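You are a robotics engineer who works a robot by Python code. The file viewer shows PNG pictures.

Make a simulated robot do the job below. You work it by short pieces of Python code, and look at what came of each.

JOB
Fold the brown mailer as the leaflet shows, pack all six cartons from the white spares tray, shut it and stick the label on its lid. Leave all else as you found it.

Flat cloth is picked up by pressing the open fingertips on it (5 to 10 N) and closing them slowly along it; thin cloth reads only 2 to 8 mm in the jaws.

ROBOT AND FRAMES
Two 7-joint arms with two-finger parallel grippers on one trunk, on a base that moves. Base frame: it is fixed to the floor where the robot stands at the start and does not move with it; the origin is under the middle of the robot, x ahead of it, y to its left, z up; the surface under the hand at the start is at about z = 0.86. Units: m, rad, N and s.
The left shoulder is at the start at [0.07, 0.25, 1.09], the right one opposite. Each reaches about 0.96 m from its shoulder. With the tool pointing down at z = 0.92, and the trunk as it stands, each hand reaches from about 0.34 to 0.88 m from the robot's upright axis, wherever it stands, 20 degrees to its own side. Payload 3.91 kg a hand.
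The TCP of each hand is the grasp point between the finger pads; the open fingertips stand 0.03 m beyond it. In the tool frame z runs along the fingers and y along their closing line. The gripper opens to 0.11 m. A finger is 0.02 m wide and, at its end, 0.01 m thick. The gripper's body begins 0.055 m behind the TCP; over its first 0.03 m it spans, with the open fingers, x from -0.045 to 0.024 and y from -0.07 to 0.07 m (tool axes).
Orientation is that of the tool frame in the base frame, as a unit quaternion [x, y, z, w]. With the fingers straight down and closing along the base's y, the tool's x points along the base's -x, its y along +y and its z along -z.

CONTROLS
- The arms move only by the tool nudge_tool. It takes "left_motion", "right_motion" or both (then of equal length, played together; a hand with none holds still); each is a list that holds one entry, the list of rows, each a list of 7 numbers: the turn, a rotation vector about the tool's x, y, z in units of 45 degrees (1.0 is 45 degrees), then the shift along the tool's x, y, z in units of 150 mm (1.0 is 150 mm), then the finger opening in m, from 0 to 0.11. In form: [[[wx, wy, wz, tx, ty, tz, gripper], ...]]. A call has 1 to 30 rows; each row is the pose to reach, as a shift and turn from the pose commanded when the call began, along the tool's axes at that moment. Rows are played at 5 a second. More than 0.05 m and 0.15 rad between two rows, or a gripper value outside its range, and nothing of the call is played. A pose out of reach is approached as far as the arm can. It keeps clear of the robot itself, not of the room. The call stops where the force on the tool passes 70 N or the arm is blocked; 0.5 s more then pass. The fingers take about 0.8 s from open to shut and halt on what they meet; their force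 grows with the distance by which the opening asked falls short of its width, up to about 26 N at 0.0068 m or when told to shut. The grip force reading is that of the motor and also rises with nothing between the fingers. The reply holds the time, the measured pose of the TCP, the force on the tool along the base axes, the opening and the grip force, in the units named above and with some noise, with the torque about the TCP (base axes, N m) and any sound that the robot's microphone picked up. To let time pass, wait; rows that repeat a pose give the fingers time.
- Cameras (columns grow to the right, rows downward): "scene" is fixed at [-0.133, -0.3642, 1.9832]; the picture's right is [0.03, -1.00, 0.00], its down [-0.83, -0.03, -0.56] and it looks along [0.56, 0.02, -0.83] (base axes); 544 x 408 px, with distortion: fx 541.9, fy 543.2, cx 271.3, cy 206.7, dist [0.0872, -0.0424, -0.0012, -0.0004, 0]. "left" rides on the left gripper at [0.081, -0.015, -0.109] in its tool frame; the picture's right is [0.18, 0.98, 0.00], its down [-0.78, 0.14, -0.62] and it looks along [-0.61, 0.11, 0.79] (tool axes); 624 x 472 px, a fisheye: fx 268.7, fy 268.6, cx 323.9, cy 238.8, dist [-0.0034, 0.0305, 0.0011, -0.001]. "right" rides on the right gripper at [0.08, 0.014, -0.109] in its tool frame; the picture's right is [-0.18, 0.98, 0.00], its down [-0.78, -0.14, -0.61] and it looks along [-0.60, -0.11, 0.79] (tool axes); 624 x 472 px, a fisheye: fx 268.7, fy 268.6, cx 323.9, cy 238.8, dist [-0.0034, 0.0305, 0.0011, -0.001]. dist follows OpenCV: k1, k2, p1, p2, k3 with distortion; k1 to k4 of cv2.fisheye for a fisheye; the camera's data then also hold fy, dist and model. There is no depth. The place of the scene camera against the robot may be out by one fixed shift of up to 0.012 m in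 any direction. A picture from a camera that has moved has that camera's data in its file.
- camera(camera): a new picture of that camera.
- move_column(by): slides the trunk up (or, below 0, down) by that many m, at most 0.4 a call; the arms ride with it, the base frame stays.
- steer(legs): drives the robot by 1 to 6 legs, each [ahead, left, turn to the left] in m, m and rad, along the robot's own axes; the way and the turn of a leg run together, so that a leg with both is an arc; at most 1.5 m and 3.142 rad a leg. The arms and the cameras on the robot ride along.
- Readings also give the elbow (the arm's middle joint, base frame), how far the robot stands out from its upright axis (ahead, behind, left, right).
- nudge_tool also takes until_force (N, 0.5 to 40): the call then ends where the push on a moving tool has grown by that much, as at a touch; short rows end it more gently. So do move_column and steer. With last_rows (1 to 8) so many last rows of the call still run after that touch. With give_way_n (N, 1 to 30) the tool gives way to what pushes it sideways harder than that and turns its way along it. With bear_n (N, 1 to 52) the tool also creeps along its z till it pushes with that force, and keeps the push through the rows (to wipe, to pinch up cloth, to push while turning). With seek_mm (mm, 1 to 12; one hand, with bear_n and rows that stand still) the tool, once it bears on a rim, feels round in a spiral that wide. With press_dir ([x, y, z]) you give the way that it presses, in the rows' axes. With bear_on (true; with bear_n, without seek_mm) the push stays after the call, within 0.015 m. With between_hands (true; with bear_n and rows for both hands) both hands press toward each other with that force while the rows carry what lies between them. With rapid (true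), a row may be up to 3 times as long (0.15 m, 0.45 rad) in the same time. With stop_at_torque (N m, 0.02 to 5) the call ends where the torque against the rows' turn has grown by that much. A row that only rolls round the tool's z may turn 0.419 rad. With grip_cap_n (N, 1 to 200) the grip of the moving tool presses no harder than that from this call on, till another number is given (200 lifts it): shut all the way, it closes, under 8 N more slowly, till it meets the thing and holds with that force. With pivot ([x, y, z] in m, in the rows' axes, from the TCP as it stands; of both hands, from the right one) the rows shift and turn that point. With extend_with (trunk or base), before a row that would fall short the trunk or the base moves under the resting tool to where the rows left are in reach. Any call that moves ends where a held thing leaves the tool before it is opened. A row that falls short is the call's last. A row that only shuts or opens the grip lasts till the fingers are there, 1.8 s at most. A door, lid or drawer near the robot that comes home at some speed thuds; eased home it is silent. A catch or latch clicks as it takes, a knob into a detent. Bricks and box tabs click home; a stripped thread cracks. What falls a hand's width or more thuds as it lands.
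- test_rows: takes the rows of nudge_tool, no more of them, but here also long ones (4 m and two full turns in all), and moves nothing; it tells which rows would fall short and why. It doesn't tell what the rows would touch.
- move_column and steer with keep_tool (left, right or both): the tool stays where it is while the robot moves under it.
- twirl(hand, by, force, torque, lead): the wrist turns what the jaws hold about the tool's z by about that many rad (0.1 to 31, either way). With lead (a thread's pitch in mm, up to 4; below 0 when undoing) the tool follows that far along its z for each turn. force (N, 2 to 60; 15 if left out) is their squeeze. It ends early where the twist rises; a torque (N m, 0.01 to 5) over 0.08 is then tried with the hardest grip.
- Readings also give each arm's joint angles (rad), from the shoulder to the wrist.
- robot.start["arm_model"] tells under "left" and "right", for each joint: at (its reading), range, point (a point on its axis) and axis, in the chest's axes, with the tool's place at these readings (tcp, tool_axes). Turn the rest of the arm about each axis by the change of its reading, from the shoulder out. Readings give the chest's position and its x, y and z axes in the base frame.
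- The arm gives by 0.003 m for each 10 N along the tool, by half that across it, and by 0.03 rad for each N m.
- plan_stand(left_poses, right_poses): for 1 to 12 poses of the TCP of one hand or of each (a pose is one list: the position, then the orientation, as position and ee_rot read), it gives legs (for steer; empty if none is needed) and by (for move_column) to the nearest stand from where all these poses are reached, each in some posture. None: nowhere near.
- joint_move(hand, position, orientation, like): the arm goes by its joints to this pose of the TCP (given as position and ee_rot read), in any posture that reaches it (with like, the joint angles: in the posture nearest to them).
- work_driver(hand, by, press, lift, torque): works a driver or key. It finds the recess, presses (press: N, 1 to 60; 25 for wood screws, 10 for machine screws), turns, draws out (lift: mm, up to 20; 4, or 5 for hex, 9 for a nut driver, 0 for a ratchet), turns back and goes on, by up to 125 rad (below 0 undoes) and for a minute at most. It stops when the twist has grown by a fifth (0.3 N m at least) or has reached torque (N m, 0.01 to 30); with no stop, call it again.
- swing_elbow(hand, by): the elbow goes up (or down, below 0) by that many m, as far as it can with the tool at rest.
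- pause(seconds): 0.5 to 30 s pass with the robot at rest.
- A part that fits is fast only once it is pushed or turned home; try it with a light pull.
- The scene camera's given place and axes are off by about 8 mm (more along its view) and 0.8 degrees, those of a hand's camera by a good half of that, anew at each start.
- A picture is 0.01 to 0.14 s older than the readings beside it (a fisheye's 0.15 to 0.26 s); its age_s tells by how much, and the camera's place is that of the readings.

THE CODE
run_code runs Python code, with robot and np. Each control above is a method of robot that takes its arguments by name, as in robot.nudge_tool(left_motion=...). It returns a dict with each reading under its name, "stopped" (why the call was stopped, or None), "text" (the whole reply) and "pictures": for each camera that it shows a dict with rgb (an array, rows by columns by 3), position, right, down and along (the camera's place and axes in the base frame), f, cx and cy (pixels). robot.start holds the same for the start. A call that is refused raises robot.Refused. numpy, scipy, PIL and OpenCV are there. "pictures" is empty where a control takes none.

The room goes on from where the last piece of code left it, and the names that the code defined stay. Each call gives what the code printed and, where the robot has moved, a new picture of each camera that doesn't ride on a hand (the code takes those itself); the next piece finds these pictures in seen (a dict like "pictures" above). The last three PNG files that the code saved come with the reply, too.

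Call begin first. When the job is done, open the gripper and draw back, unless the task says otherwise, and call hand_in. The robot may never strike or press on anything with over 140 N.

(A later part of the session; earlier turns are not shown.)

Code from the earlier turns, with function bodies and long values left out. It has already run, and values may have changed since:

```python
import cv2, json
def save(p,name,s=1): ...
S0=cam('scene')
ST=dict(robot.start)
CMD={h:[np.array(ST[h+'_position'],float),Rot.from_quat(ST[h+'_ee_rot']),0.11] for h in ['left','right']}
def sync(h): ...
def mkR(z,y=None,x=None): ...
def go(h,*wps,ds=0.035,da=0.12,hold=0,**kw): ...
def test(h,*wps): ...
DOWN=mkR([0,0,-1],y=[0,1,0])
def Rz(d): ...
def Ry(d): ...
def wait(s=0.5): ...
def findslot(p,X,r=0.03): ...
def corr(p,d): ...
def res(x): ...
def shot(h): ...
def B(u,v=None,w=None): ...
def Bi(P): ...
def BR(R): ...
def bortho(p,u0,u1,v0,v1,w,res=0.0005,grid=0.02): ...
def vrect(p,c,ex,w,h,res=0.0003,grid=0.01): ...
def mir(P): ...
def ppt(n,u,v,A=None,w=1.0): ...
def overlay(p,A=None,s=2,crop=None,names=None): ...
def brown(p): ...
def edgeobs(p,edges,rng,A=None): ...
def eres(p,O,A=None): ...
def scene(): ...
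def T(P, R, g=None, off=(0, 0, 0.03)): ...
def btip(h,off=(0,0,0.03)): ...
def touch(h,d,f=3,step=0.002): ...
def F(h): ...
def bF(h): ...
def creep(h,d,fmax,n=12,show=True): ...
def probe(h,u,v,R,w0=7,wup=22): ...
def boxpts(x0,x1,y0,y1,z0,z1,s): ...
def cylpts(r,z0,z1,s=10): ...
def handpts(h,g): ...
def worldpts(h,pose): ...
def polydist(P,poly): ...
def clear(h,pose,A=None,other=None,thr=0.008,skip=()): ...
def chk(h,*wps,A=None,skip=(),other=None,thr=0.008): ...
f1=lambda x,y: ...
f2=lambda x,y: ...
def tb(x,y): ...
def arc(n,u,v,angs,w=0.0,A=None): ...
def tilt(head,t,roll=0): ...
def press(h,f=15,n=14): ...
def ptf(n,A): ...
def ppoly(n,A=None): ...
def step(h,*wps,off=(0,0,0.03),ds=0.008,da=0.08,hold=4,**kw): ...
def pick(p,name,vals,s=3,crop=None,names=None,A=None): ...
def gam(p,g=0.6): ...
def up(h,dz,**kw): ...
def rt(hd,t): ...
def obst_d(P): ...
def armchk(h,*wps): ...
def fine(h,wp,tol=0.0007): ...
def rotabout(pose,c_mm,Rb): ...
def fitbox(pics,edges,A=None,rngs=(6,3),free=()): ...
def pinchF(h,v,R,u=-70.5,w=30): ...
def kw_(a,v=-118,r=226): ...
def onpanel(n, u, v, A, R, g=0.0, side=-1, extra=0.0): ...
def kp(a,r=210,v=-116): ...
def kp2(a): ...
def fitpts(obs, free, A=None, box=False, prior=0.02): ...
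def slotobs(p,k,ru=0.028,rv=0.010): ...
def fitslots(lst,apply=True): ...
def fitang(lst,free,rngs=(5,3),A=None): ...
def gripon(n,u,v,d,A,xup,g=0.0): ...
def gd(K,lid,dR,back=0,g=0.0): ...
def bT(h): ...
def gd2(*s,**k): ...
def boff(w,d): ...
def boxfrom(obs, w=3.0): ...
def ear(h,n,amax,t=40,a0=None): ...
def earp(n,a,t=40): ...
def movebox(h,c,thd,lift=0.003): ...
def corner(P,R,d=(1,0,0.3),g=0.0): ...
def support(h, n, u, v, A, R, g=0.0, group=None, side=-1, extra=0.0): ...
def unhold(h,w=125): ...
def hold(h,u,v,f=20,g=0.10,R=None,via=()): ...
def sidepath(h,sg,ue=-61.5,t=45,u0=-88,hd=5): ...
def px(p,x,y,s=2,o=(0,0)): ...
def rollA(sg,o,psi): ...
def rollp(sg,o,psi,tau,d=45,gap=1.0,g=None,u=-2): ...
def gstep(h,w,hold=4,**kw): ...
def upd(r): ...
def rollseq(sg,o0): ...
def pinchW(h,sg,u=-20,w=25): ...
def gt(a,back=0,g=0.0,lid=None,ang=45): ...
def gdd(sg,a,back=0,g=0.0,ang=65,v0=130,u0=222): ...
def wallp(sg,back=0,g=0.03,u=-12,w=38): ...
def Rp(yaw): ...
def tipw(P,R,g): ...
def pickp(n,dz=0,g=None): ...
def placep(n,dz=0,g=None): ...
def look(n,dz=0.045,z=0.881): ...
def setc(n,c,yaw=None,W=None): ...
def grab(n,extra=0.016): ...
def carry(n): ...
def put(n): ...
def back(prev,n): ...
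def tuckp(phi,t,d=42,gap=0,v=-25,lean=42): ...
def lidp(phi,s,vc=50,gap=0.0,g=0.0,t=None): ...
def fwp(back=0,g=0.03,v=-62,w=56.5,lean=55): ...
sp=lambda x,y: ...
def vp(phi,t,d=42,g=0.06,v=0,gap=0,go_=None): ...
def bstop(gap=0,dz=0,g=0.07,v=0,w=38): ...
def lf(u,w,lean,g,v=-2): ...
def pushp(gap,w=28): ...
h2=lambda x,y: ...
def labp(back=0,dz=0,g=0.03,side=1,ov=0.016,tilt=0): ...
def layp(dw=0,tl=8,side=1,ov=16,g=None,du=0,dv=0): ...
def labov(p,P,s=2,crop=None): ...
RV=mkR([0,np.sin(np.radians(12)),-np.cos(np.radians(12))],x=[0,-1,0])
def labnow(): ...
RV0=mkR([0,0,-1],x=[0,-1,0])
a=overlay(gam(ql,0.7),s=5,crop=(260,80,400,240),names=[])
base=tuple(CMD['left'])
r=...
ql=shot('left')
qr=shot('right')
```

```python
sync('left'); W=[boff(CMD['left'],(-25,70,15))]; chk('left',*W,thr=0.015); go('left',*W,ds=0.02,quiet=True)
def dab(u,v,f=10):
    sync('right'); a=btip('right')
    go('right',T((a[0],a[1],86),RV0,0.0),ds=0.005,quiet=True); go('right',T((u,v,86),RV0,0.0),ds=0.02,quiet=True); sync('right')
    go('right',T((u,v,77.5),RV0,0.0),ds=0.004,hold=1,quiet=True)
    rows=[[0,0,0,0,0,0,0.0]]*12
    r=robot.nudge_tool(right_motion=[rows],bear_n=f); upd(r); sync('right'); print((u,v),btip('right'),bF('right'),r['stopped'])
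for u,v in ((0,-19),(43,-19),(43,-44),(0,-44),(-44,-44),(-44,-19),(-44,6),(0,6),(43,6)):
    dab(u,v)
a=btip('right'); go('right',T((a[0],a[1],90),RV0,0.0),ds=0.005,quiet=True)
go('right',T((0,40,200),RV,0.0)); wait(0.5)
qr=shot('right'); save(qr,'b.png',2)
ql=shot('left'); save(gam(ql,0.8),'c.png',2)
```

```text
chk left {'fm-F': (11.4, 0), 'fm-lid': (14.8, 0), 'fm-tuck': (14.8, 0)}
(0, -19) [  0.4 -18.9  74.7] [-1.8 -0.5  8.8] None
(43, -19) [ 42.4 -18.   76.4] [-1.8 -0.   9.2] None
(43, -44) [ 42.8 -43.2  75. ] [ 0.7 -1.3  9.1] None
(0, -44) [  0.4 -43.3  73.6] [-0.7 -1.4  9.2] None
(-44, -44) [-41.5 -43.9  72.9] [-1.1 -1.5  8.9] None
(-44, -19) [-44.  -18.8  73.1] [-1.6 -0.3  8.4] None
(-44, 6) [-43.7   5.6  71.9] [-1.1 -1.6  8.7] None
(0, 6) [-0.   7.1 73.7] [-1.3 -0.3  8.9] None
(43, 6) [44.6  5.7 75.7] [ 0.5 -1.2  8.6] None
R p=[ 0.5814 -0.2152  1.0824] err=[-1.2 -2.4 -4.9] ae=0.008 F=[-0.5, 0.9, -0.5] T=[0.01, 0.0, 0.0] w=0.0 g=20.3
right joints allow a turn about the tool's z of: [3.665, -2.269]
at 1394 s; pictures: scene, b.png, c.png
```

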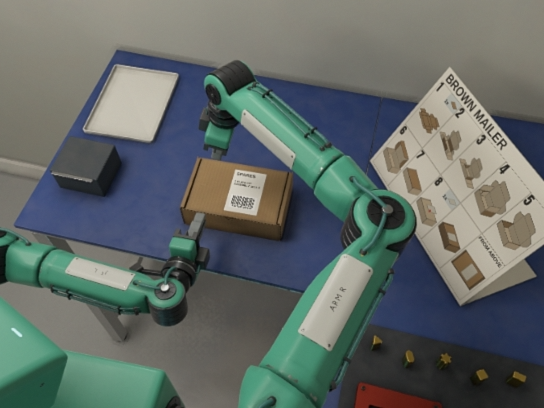

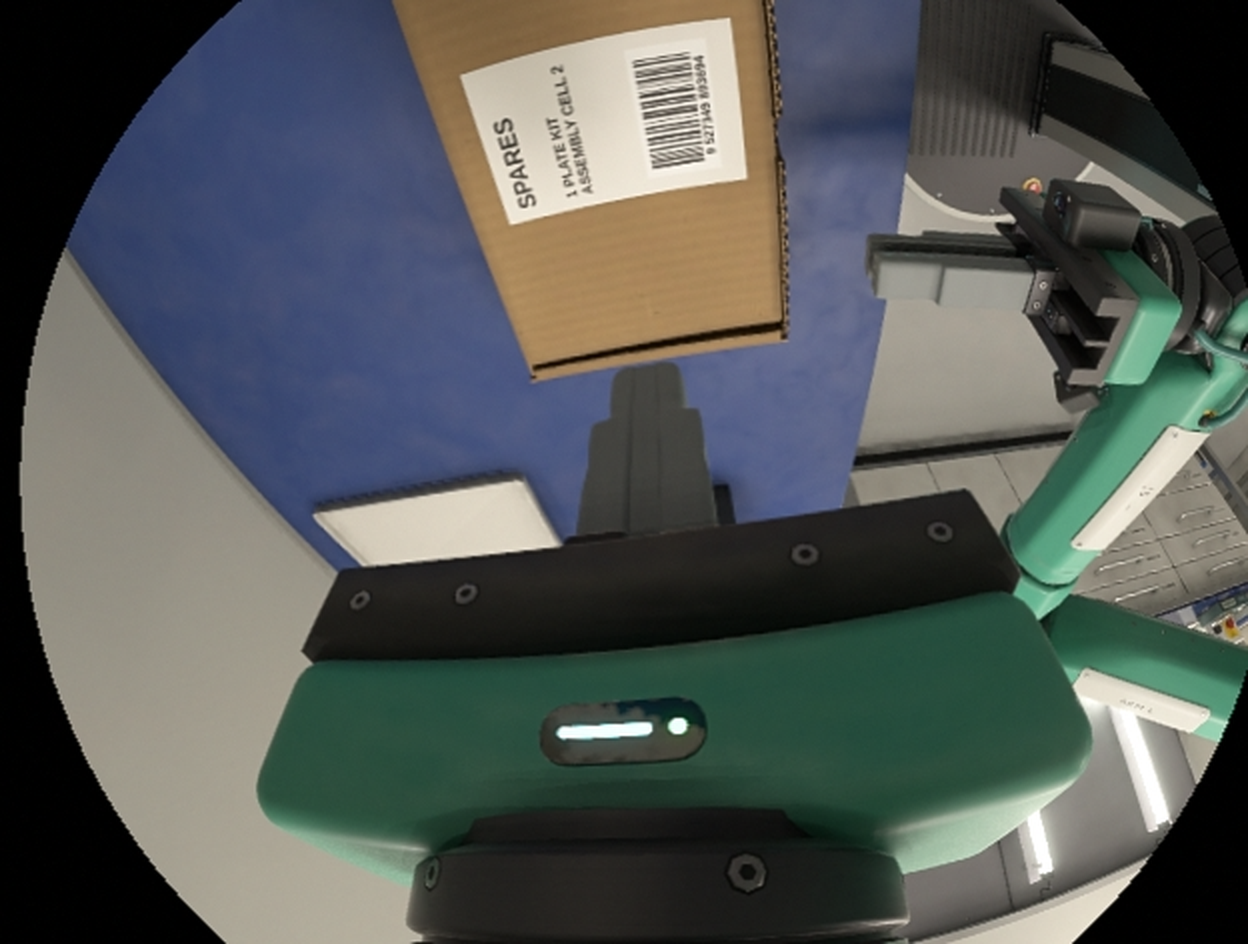

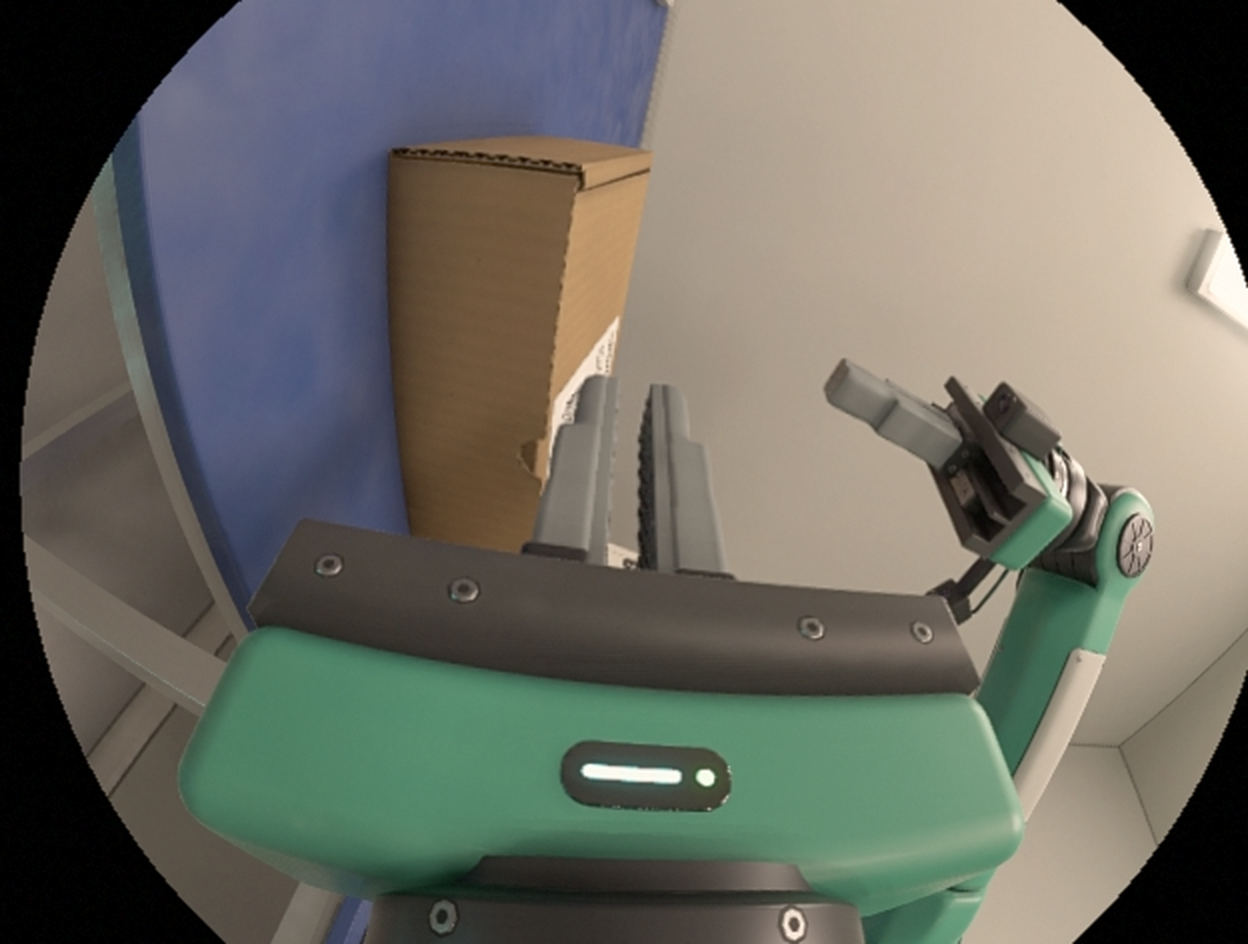

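```python
def topview():
    go('right',T((10,20,195),RV,0.0),quiet=True); wait(0.5); q=shot('right'); return bortho(q,-0.09,0.09,-0.075,0.125,0.074,0.0003)
a=topview()
def fstop(gap,w=52):
    z=np.array([np.cos(np.radians(28)),0,-np.sin(np.radians(28))]); return T((-80-gap,-19,w),mkR(z,x=[0,1,0]),0.0)
sync('left'); W=[fstop(25,95),fstop(10)]; c=chk('left',*W,thr=0.015); test('left',*W); armchk('left',*W)
print(clear('left',fstop(0),thr=0.02))
if not any(v[0]<6 for v in c.values()):
    go('left',*W,ds=0.015,da=0.06); fine('left',fstop(4)); fine('left',fstop(0.5)); print(btip('left'),bF('left'),ST['left_elbow'])
    go('right',T((25,-19,90),RV0,0.0),quiet=True); sync('right'); go('right',T((25,-19,78),RV0,0.0),ds=0.004,hold=1,quiet=True)
    r=robot.nudge_tool(right_motion=[[[0,0,0,0,0,0,0.0]]*10],bear_n=6); upd(r); sync('right'); print(btip('right'),bF('right'))
    base=tuple(CMD['right'])
    for du in (-3,-6,-9):
        step('right',boff(base,(du,0,-1.0)),ds=0.002,hold=3)
    t=btip('right'); sync('right'); go('right',T((t[0],t[1],92),RV0,0.0),ds=0.005,quiet=True)
    sync('left'); go('left',fstop(25,60),ds=0.008,quiet=True)
    b=topview(); save(np.hstack([a,b]),'a.png',1)
```

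```text
chk left {'fp-F': (7.7, 9), 'fp-tuck': (11.5, 9), 'fm-F': (12.7, 9)}
every row is in reach
arm left {} [ 0.61  0.03 -1.24  1.7  -0.44 -1.51 -0.33]
{'fp-F': np.float64(-1.0), 'fp-lid': np.float64(10.4), 'fp-tuck': np.float64(1.5), 'fm-F': np.float64(2.7), 'fm-tuck': np.float64(6.2)}
L p=[ 0.4572 -0.2447  0.9253] err=[-1.7  0.2  1.2] ae=0.002 F=[0.5, -0.1, 0.2] T=[0.02, 0.0, -0.01] w=0.0002 g=20.7
left joints allow a turn about the tool's z of: [4.014, -2.443]
[-81.  -19.2  51.6] [-0.2  0.2  0.2] [0.3369, 0.15, 0.9974]
[ 23.7 -17.3  75.6] [-0.6 -0.6  4.7]
r [ 21.9 -17.8  74.2] [3.1 0.4 6. ] | other [-81.7 -19.7  52.2] [-0.2 -0.1 -0. ] 
r [ 19.1 -17.7  74. ] [3.  0.6 6.2] | other [-81.7 -19.6  52.2] [-0.1 -0.1 -0.2] 
r [ 17.2 -19.   75. ] [4.4 0.9 5.9] | other [-82.4 -19.7  52.4] [-2. -0.  0.]
at 1414 s; pictures: scene, a.png
```

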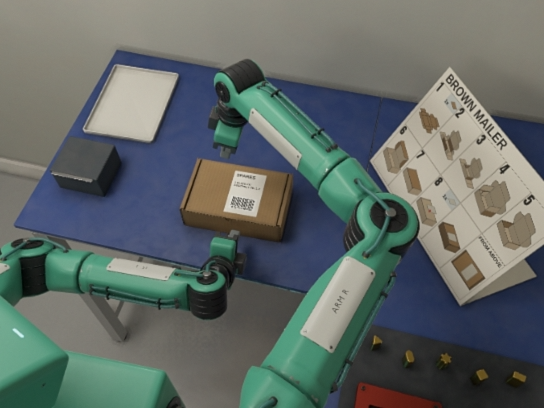

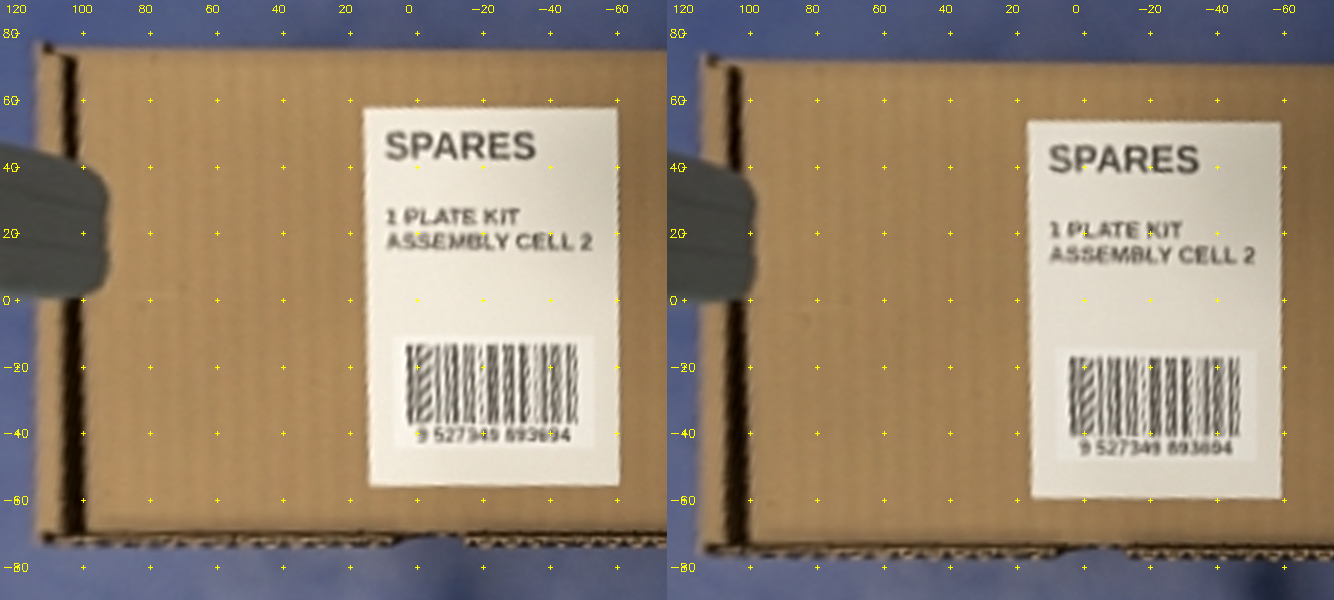

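```python
sync('left'); sync('right')
Wl=[fstop(30,150),(np.array([0.44,0.05,1.13]),Rz(-40)*Ry(-25)*DOWN,0.09)]
Wr=[T((-10,-60,260),RV,0.09)]
chk('left',*Wl,thr=0.02); test('left',*Wl)
go('right',*Wr,quiet=True); go('left',*Wl); wait(0.5)
qr=shot('right'); save(qr,'b.png',2)
wr=(np.array([0.38,-0.47,1.20]),Rz(-10)*Ry(-15)*DOWN,0.09); chk('right',wr,thr=0.03); armchk('right',wr); test('right',wr); go('right',wr)
wait(10)
p=scene(); save(np.hstack([cv2.resize(S0['rgb'],None,fx=1.6,fy=1.6,interpolation=cv2.INTER_CUBIC),cv2.resize(p['rgb'],None,fx=1.6,fy=1.6,interpolation=cv2.INTER_CUBIC)]),'a.png',1)
qr=shot('right'); save(qr,'c.png',2)
```

```text
chk left {}
every row is in reach
L p=[0.4406 0.0533 1.1293] err=[ 0.6  3.3 -0.7] ae=0.004 F=[-0.4, -0.1, -0.1] T=[-0.03, -0.01, -0.03] w=0.0899 g=0.1
left joints allow a turn about the tool's z of: [3.665, -2.443]
chk right {}
arm right {} [ 1.86  1.18 -1.55  2.05  1.61 -1.61  0.87]
every row is in reach
R p=[ 0.378  -0.4715  1.1995] err=[-2.  -1.5 -0.5] ae=0.011 F=[0.5, 0.6, -0.1] T=[0.0, 0.01, -0.03] w=0.0902 g=0.1
right joints allow a turn about the tool's z of: [2.094, -3.84]
at 1434 s; pictures: scene, b.png, a.png, c.png
```

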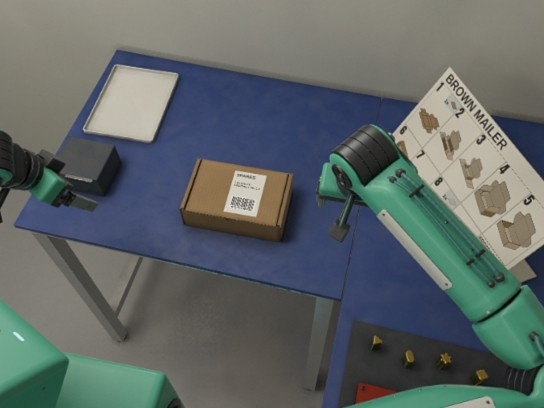

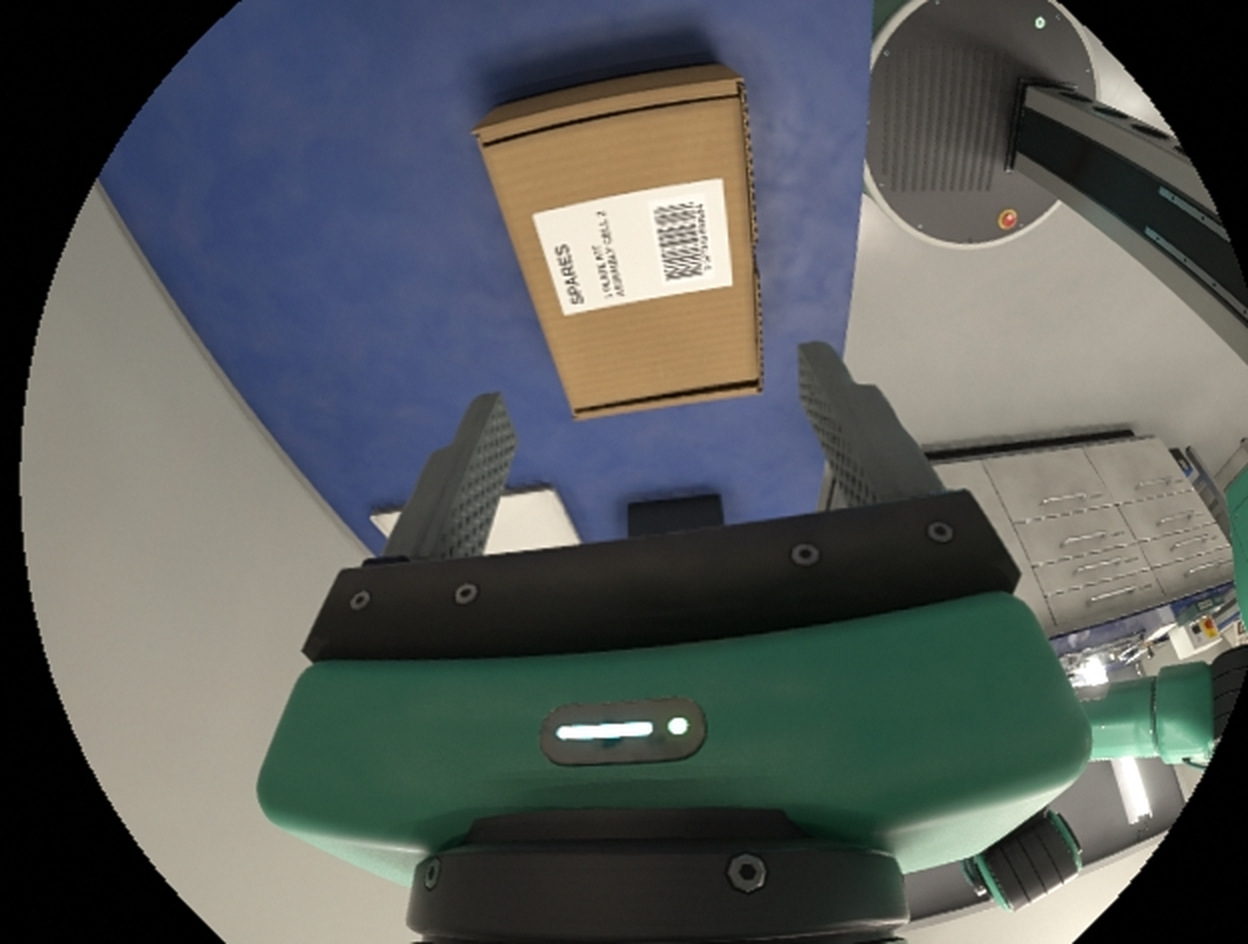

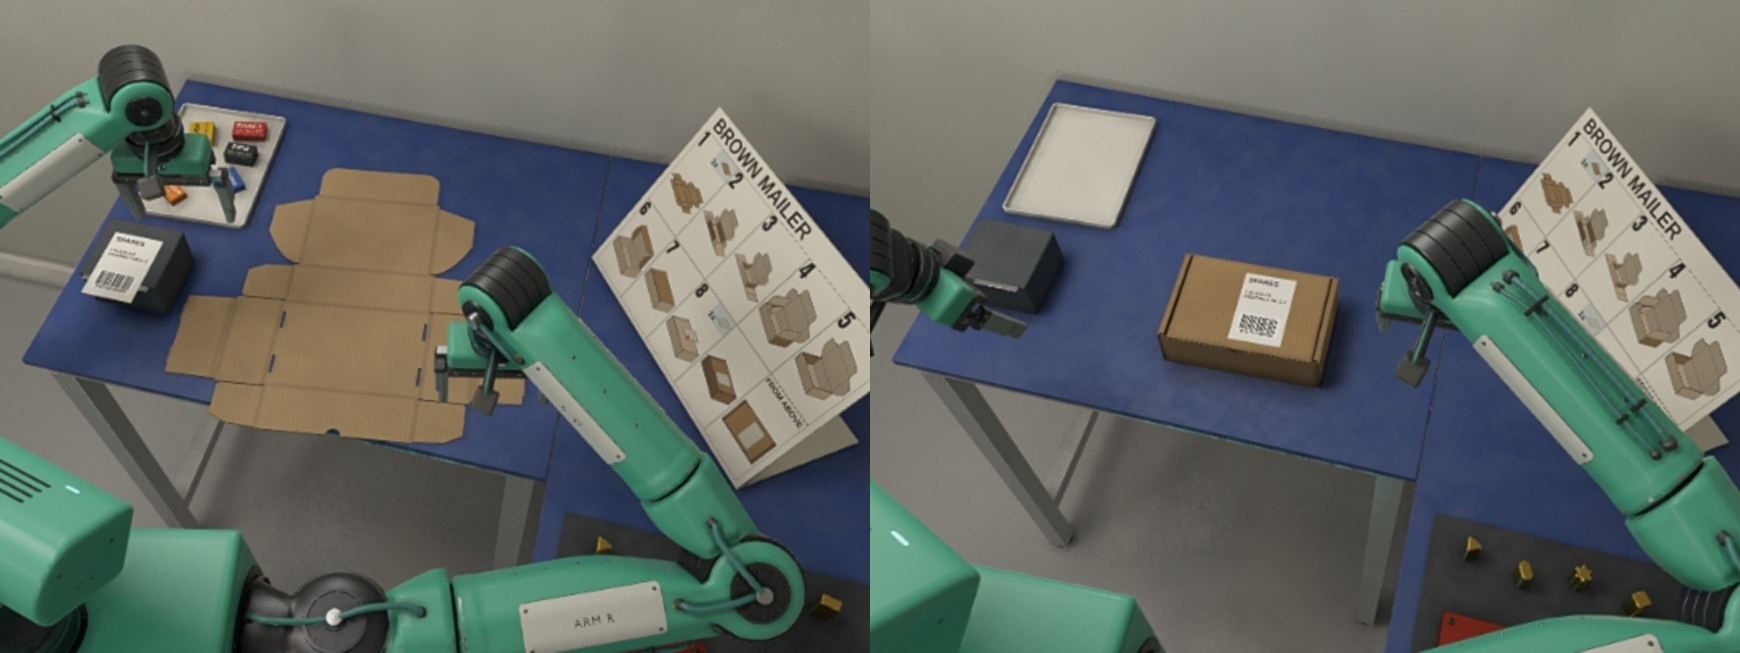

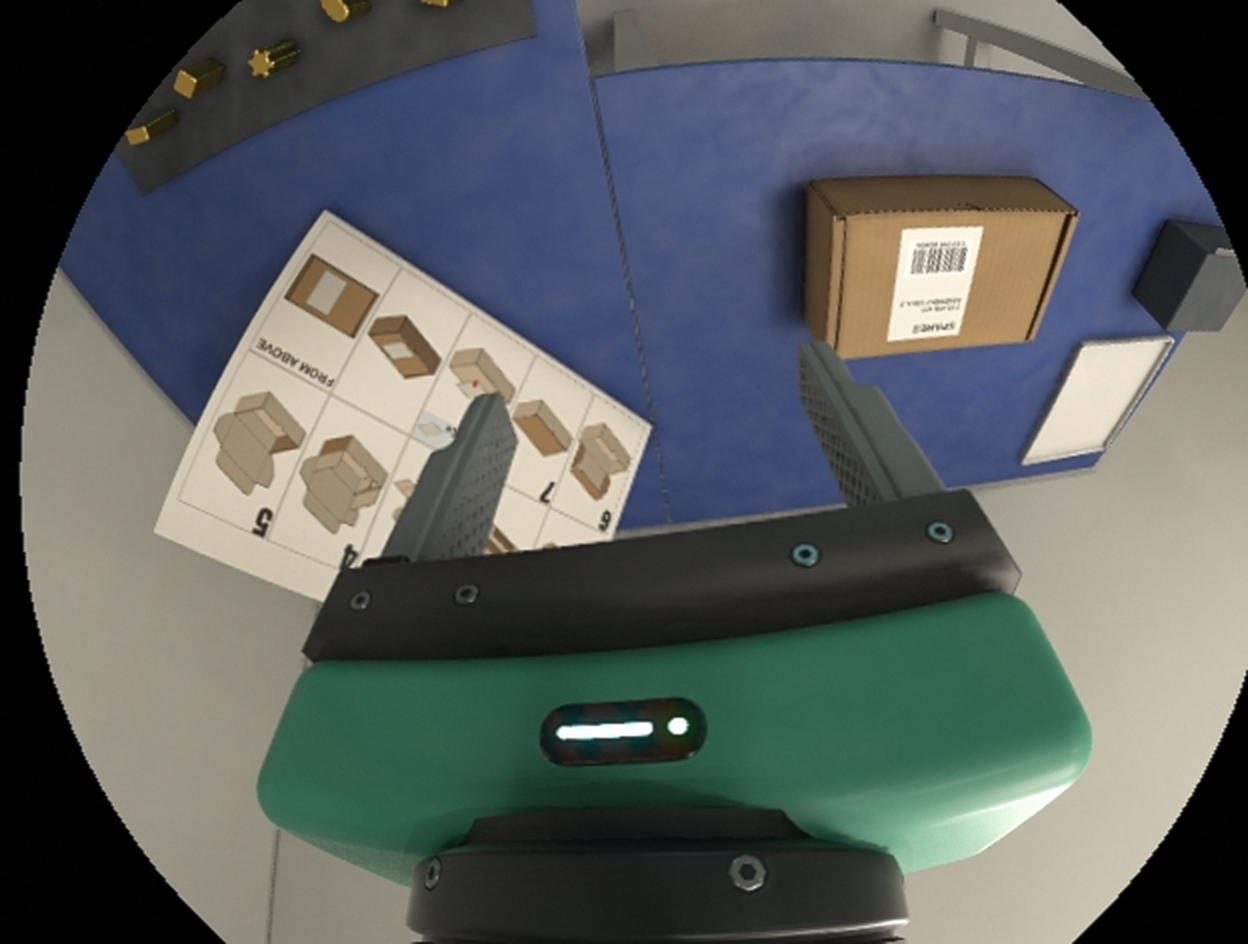

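Request:
hand_in()

```text
Handed in.
```

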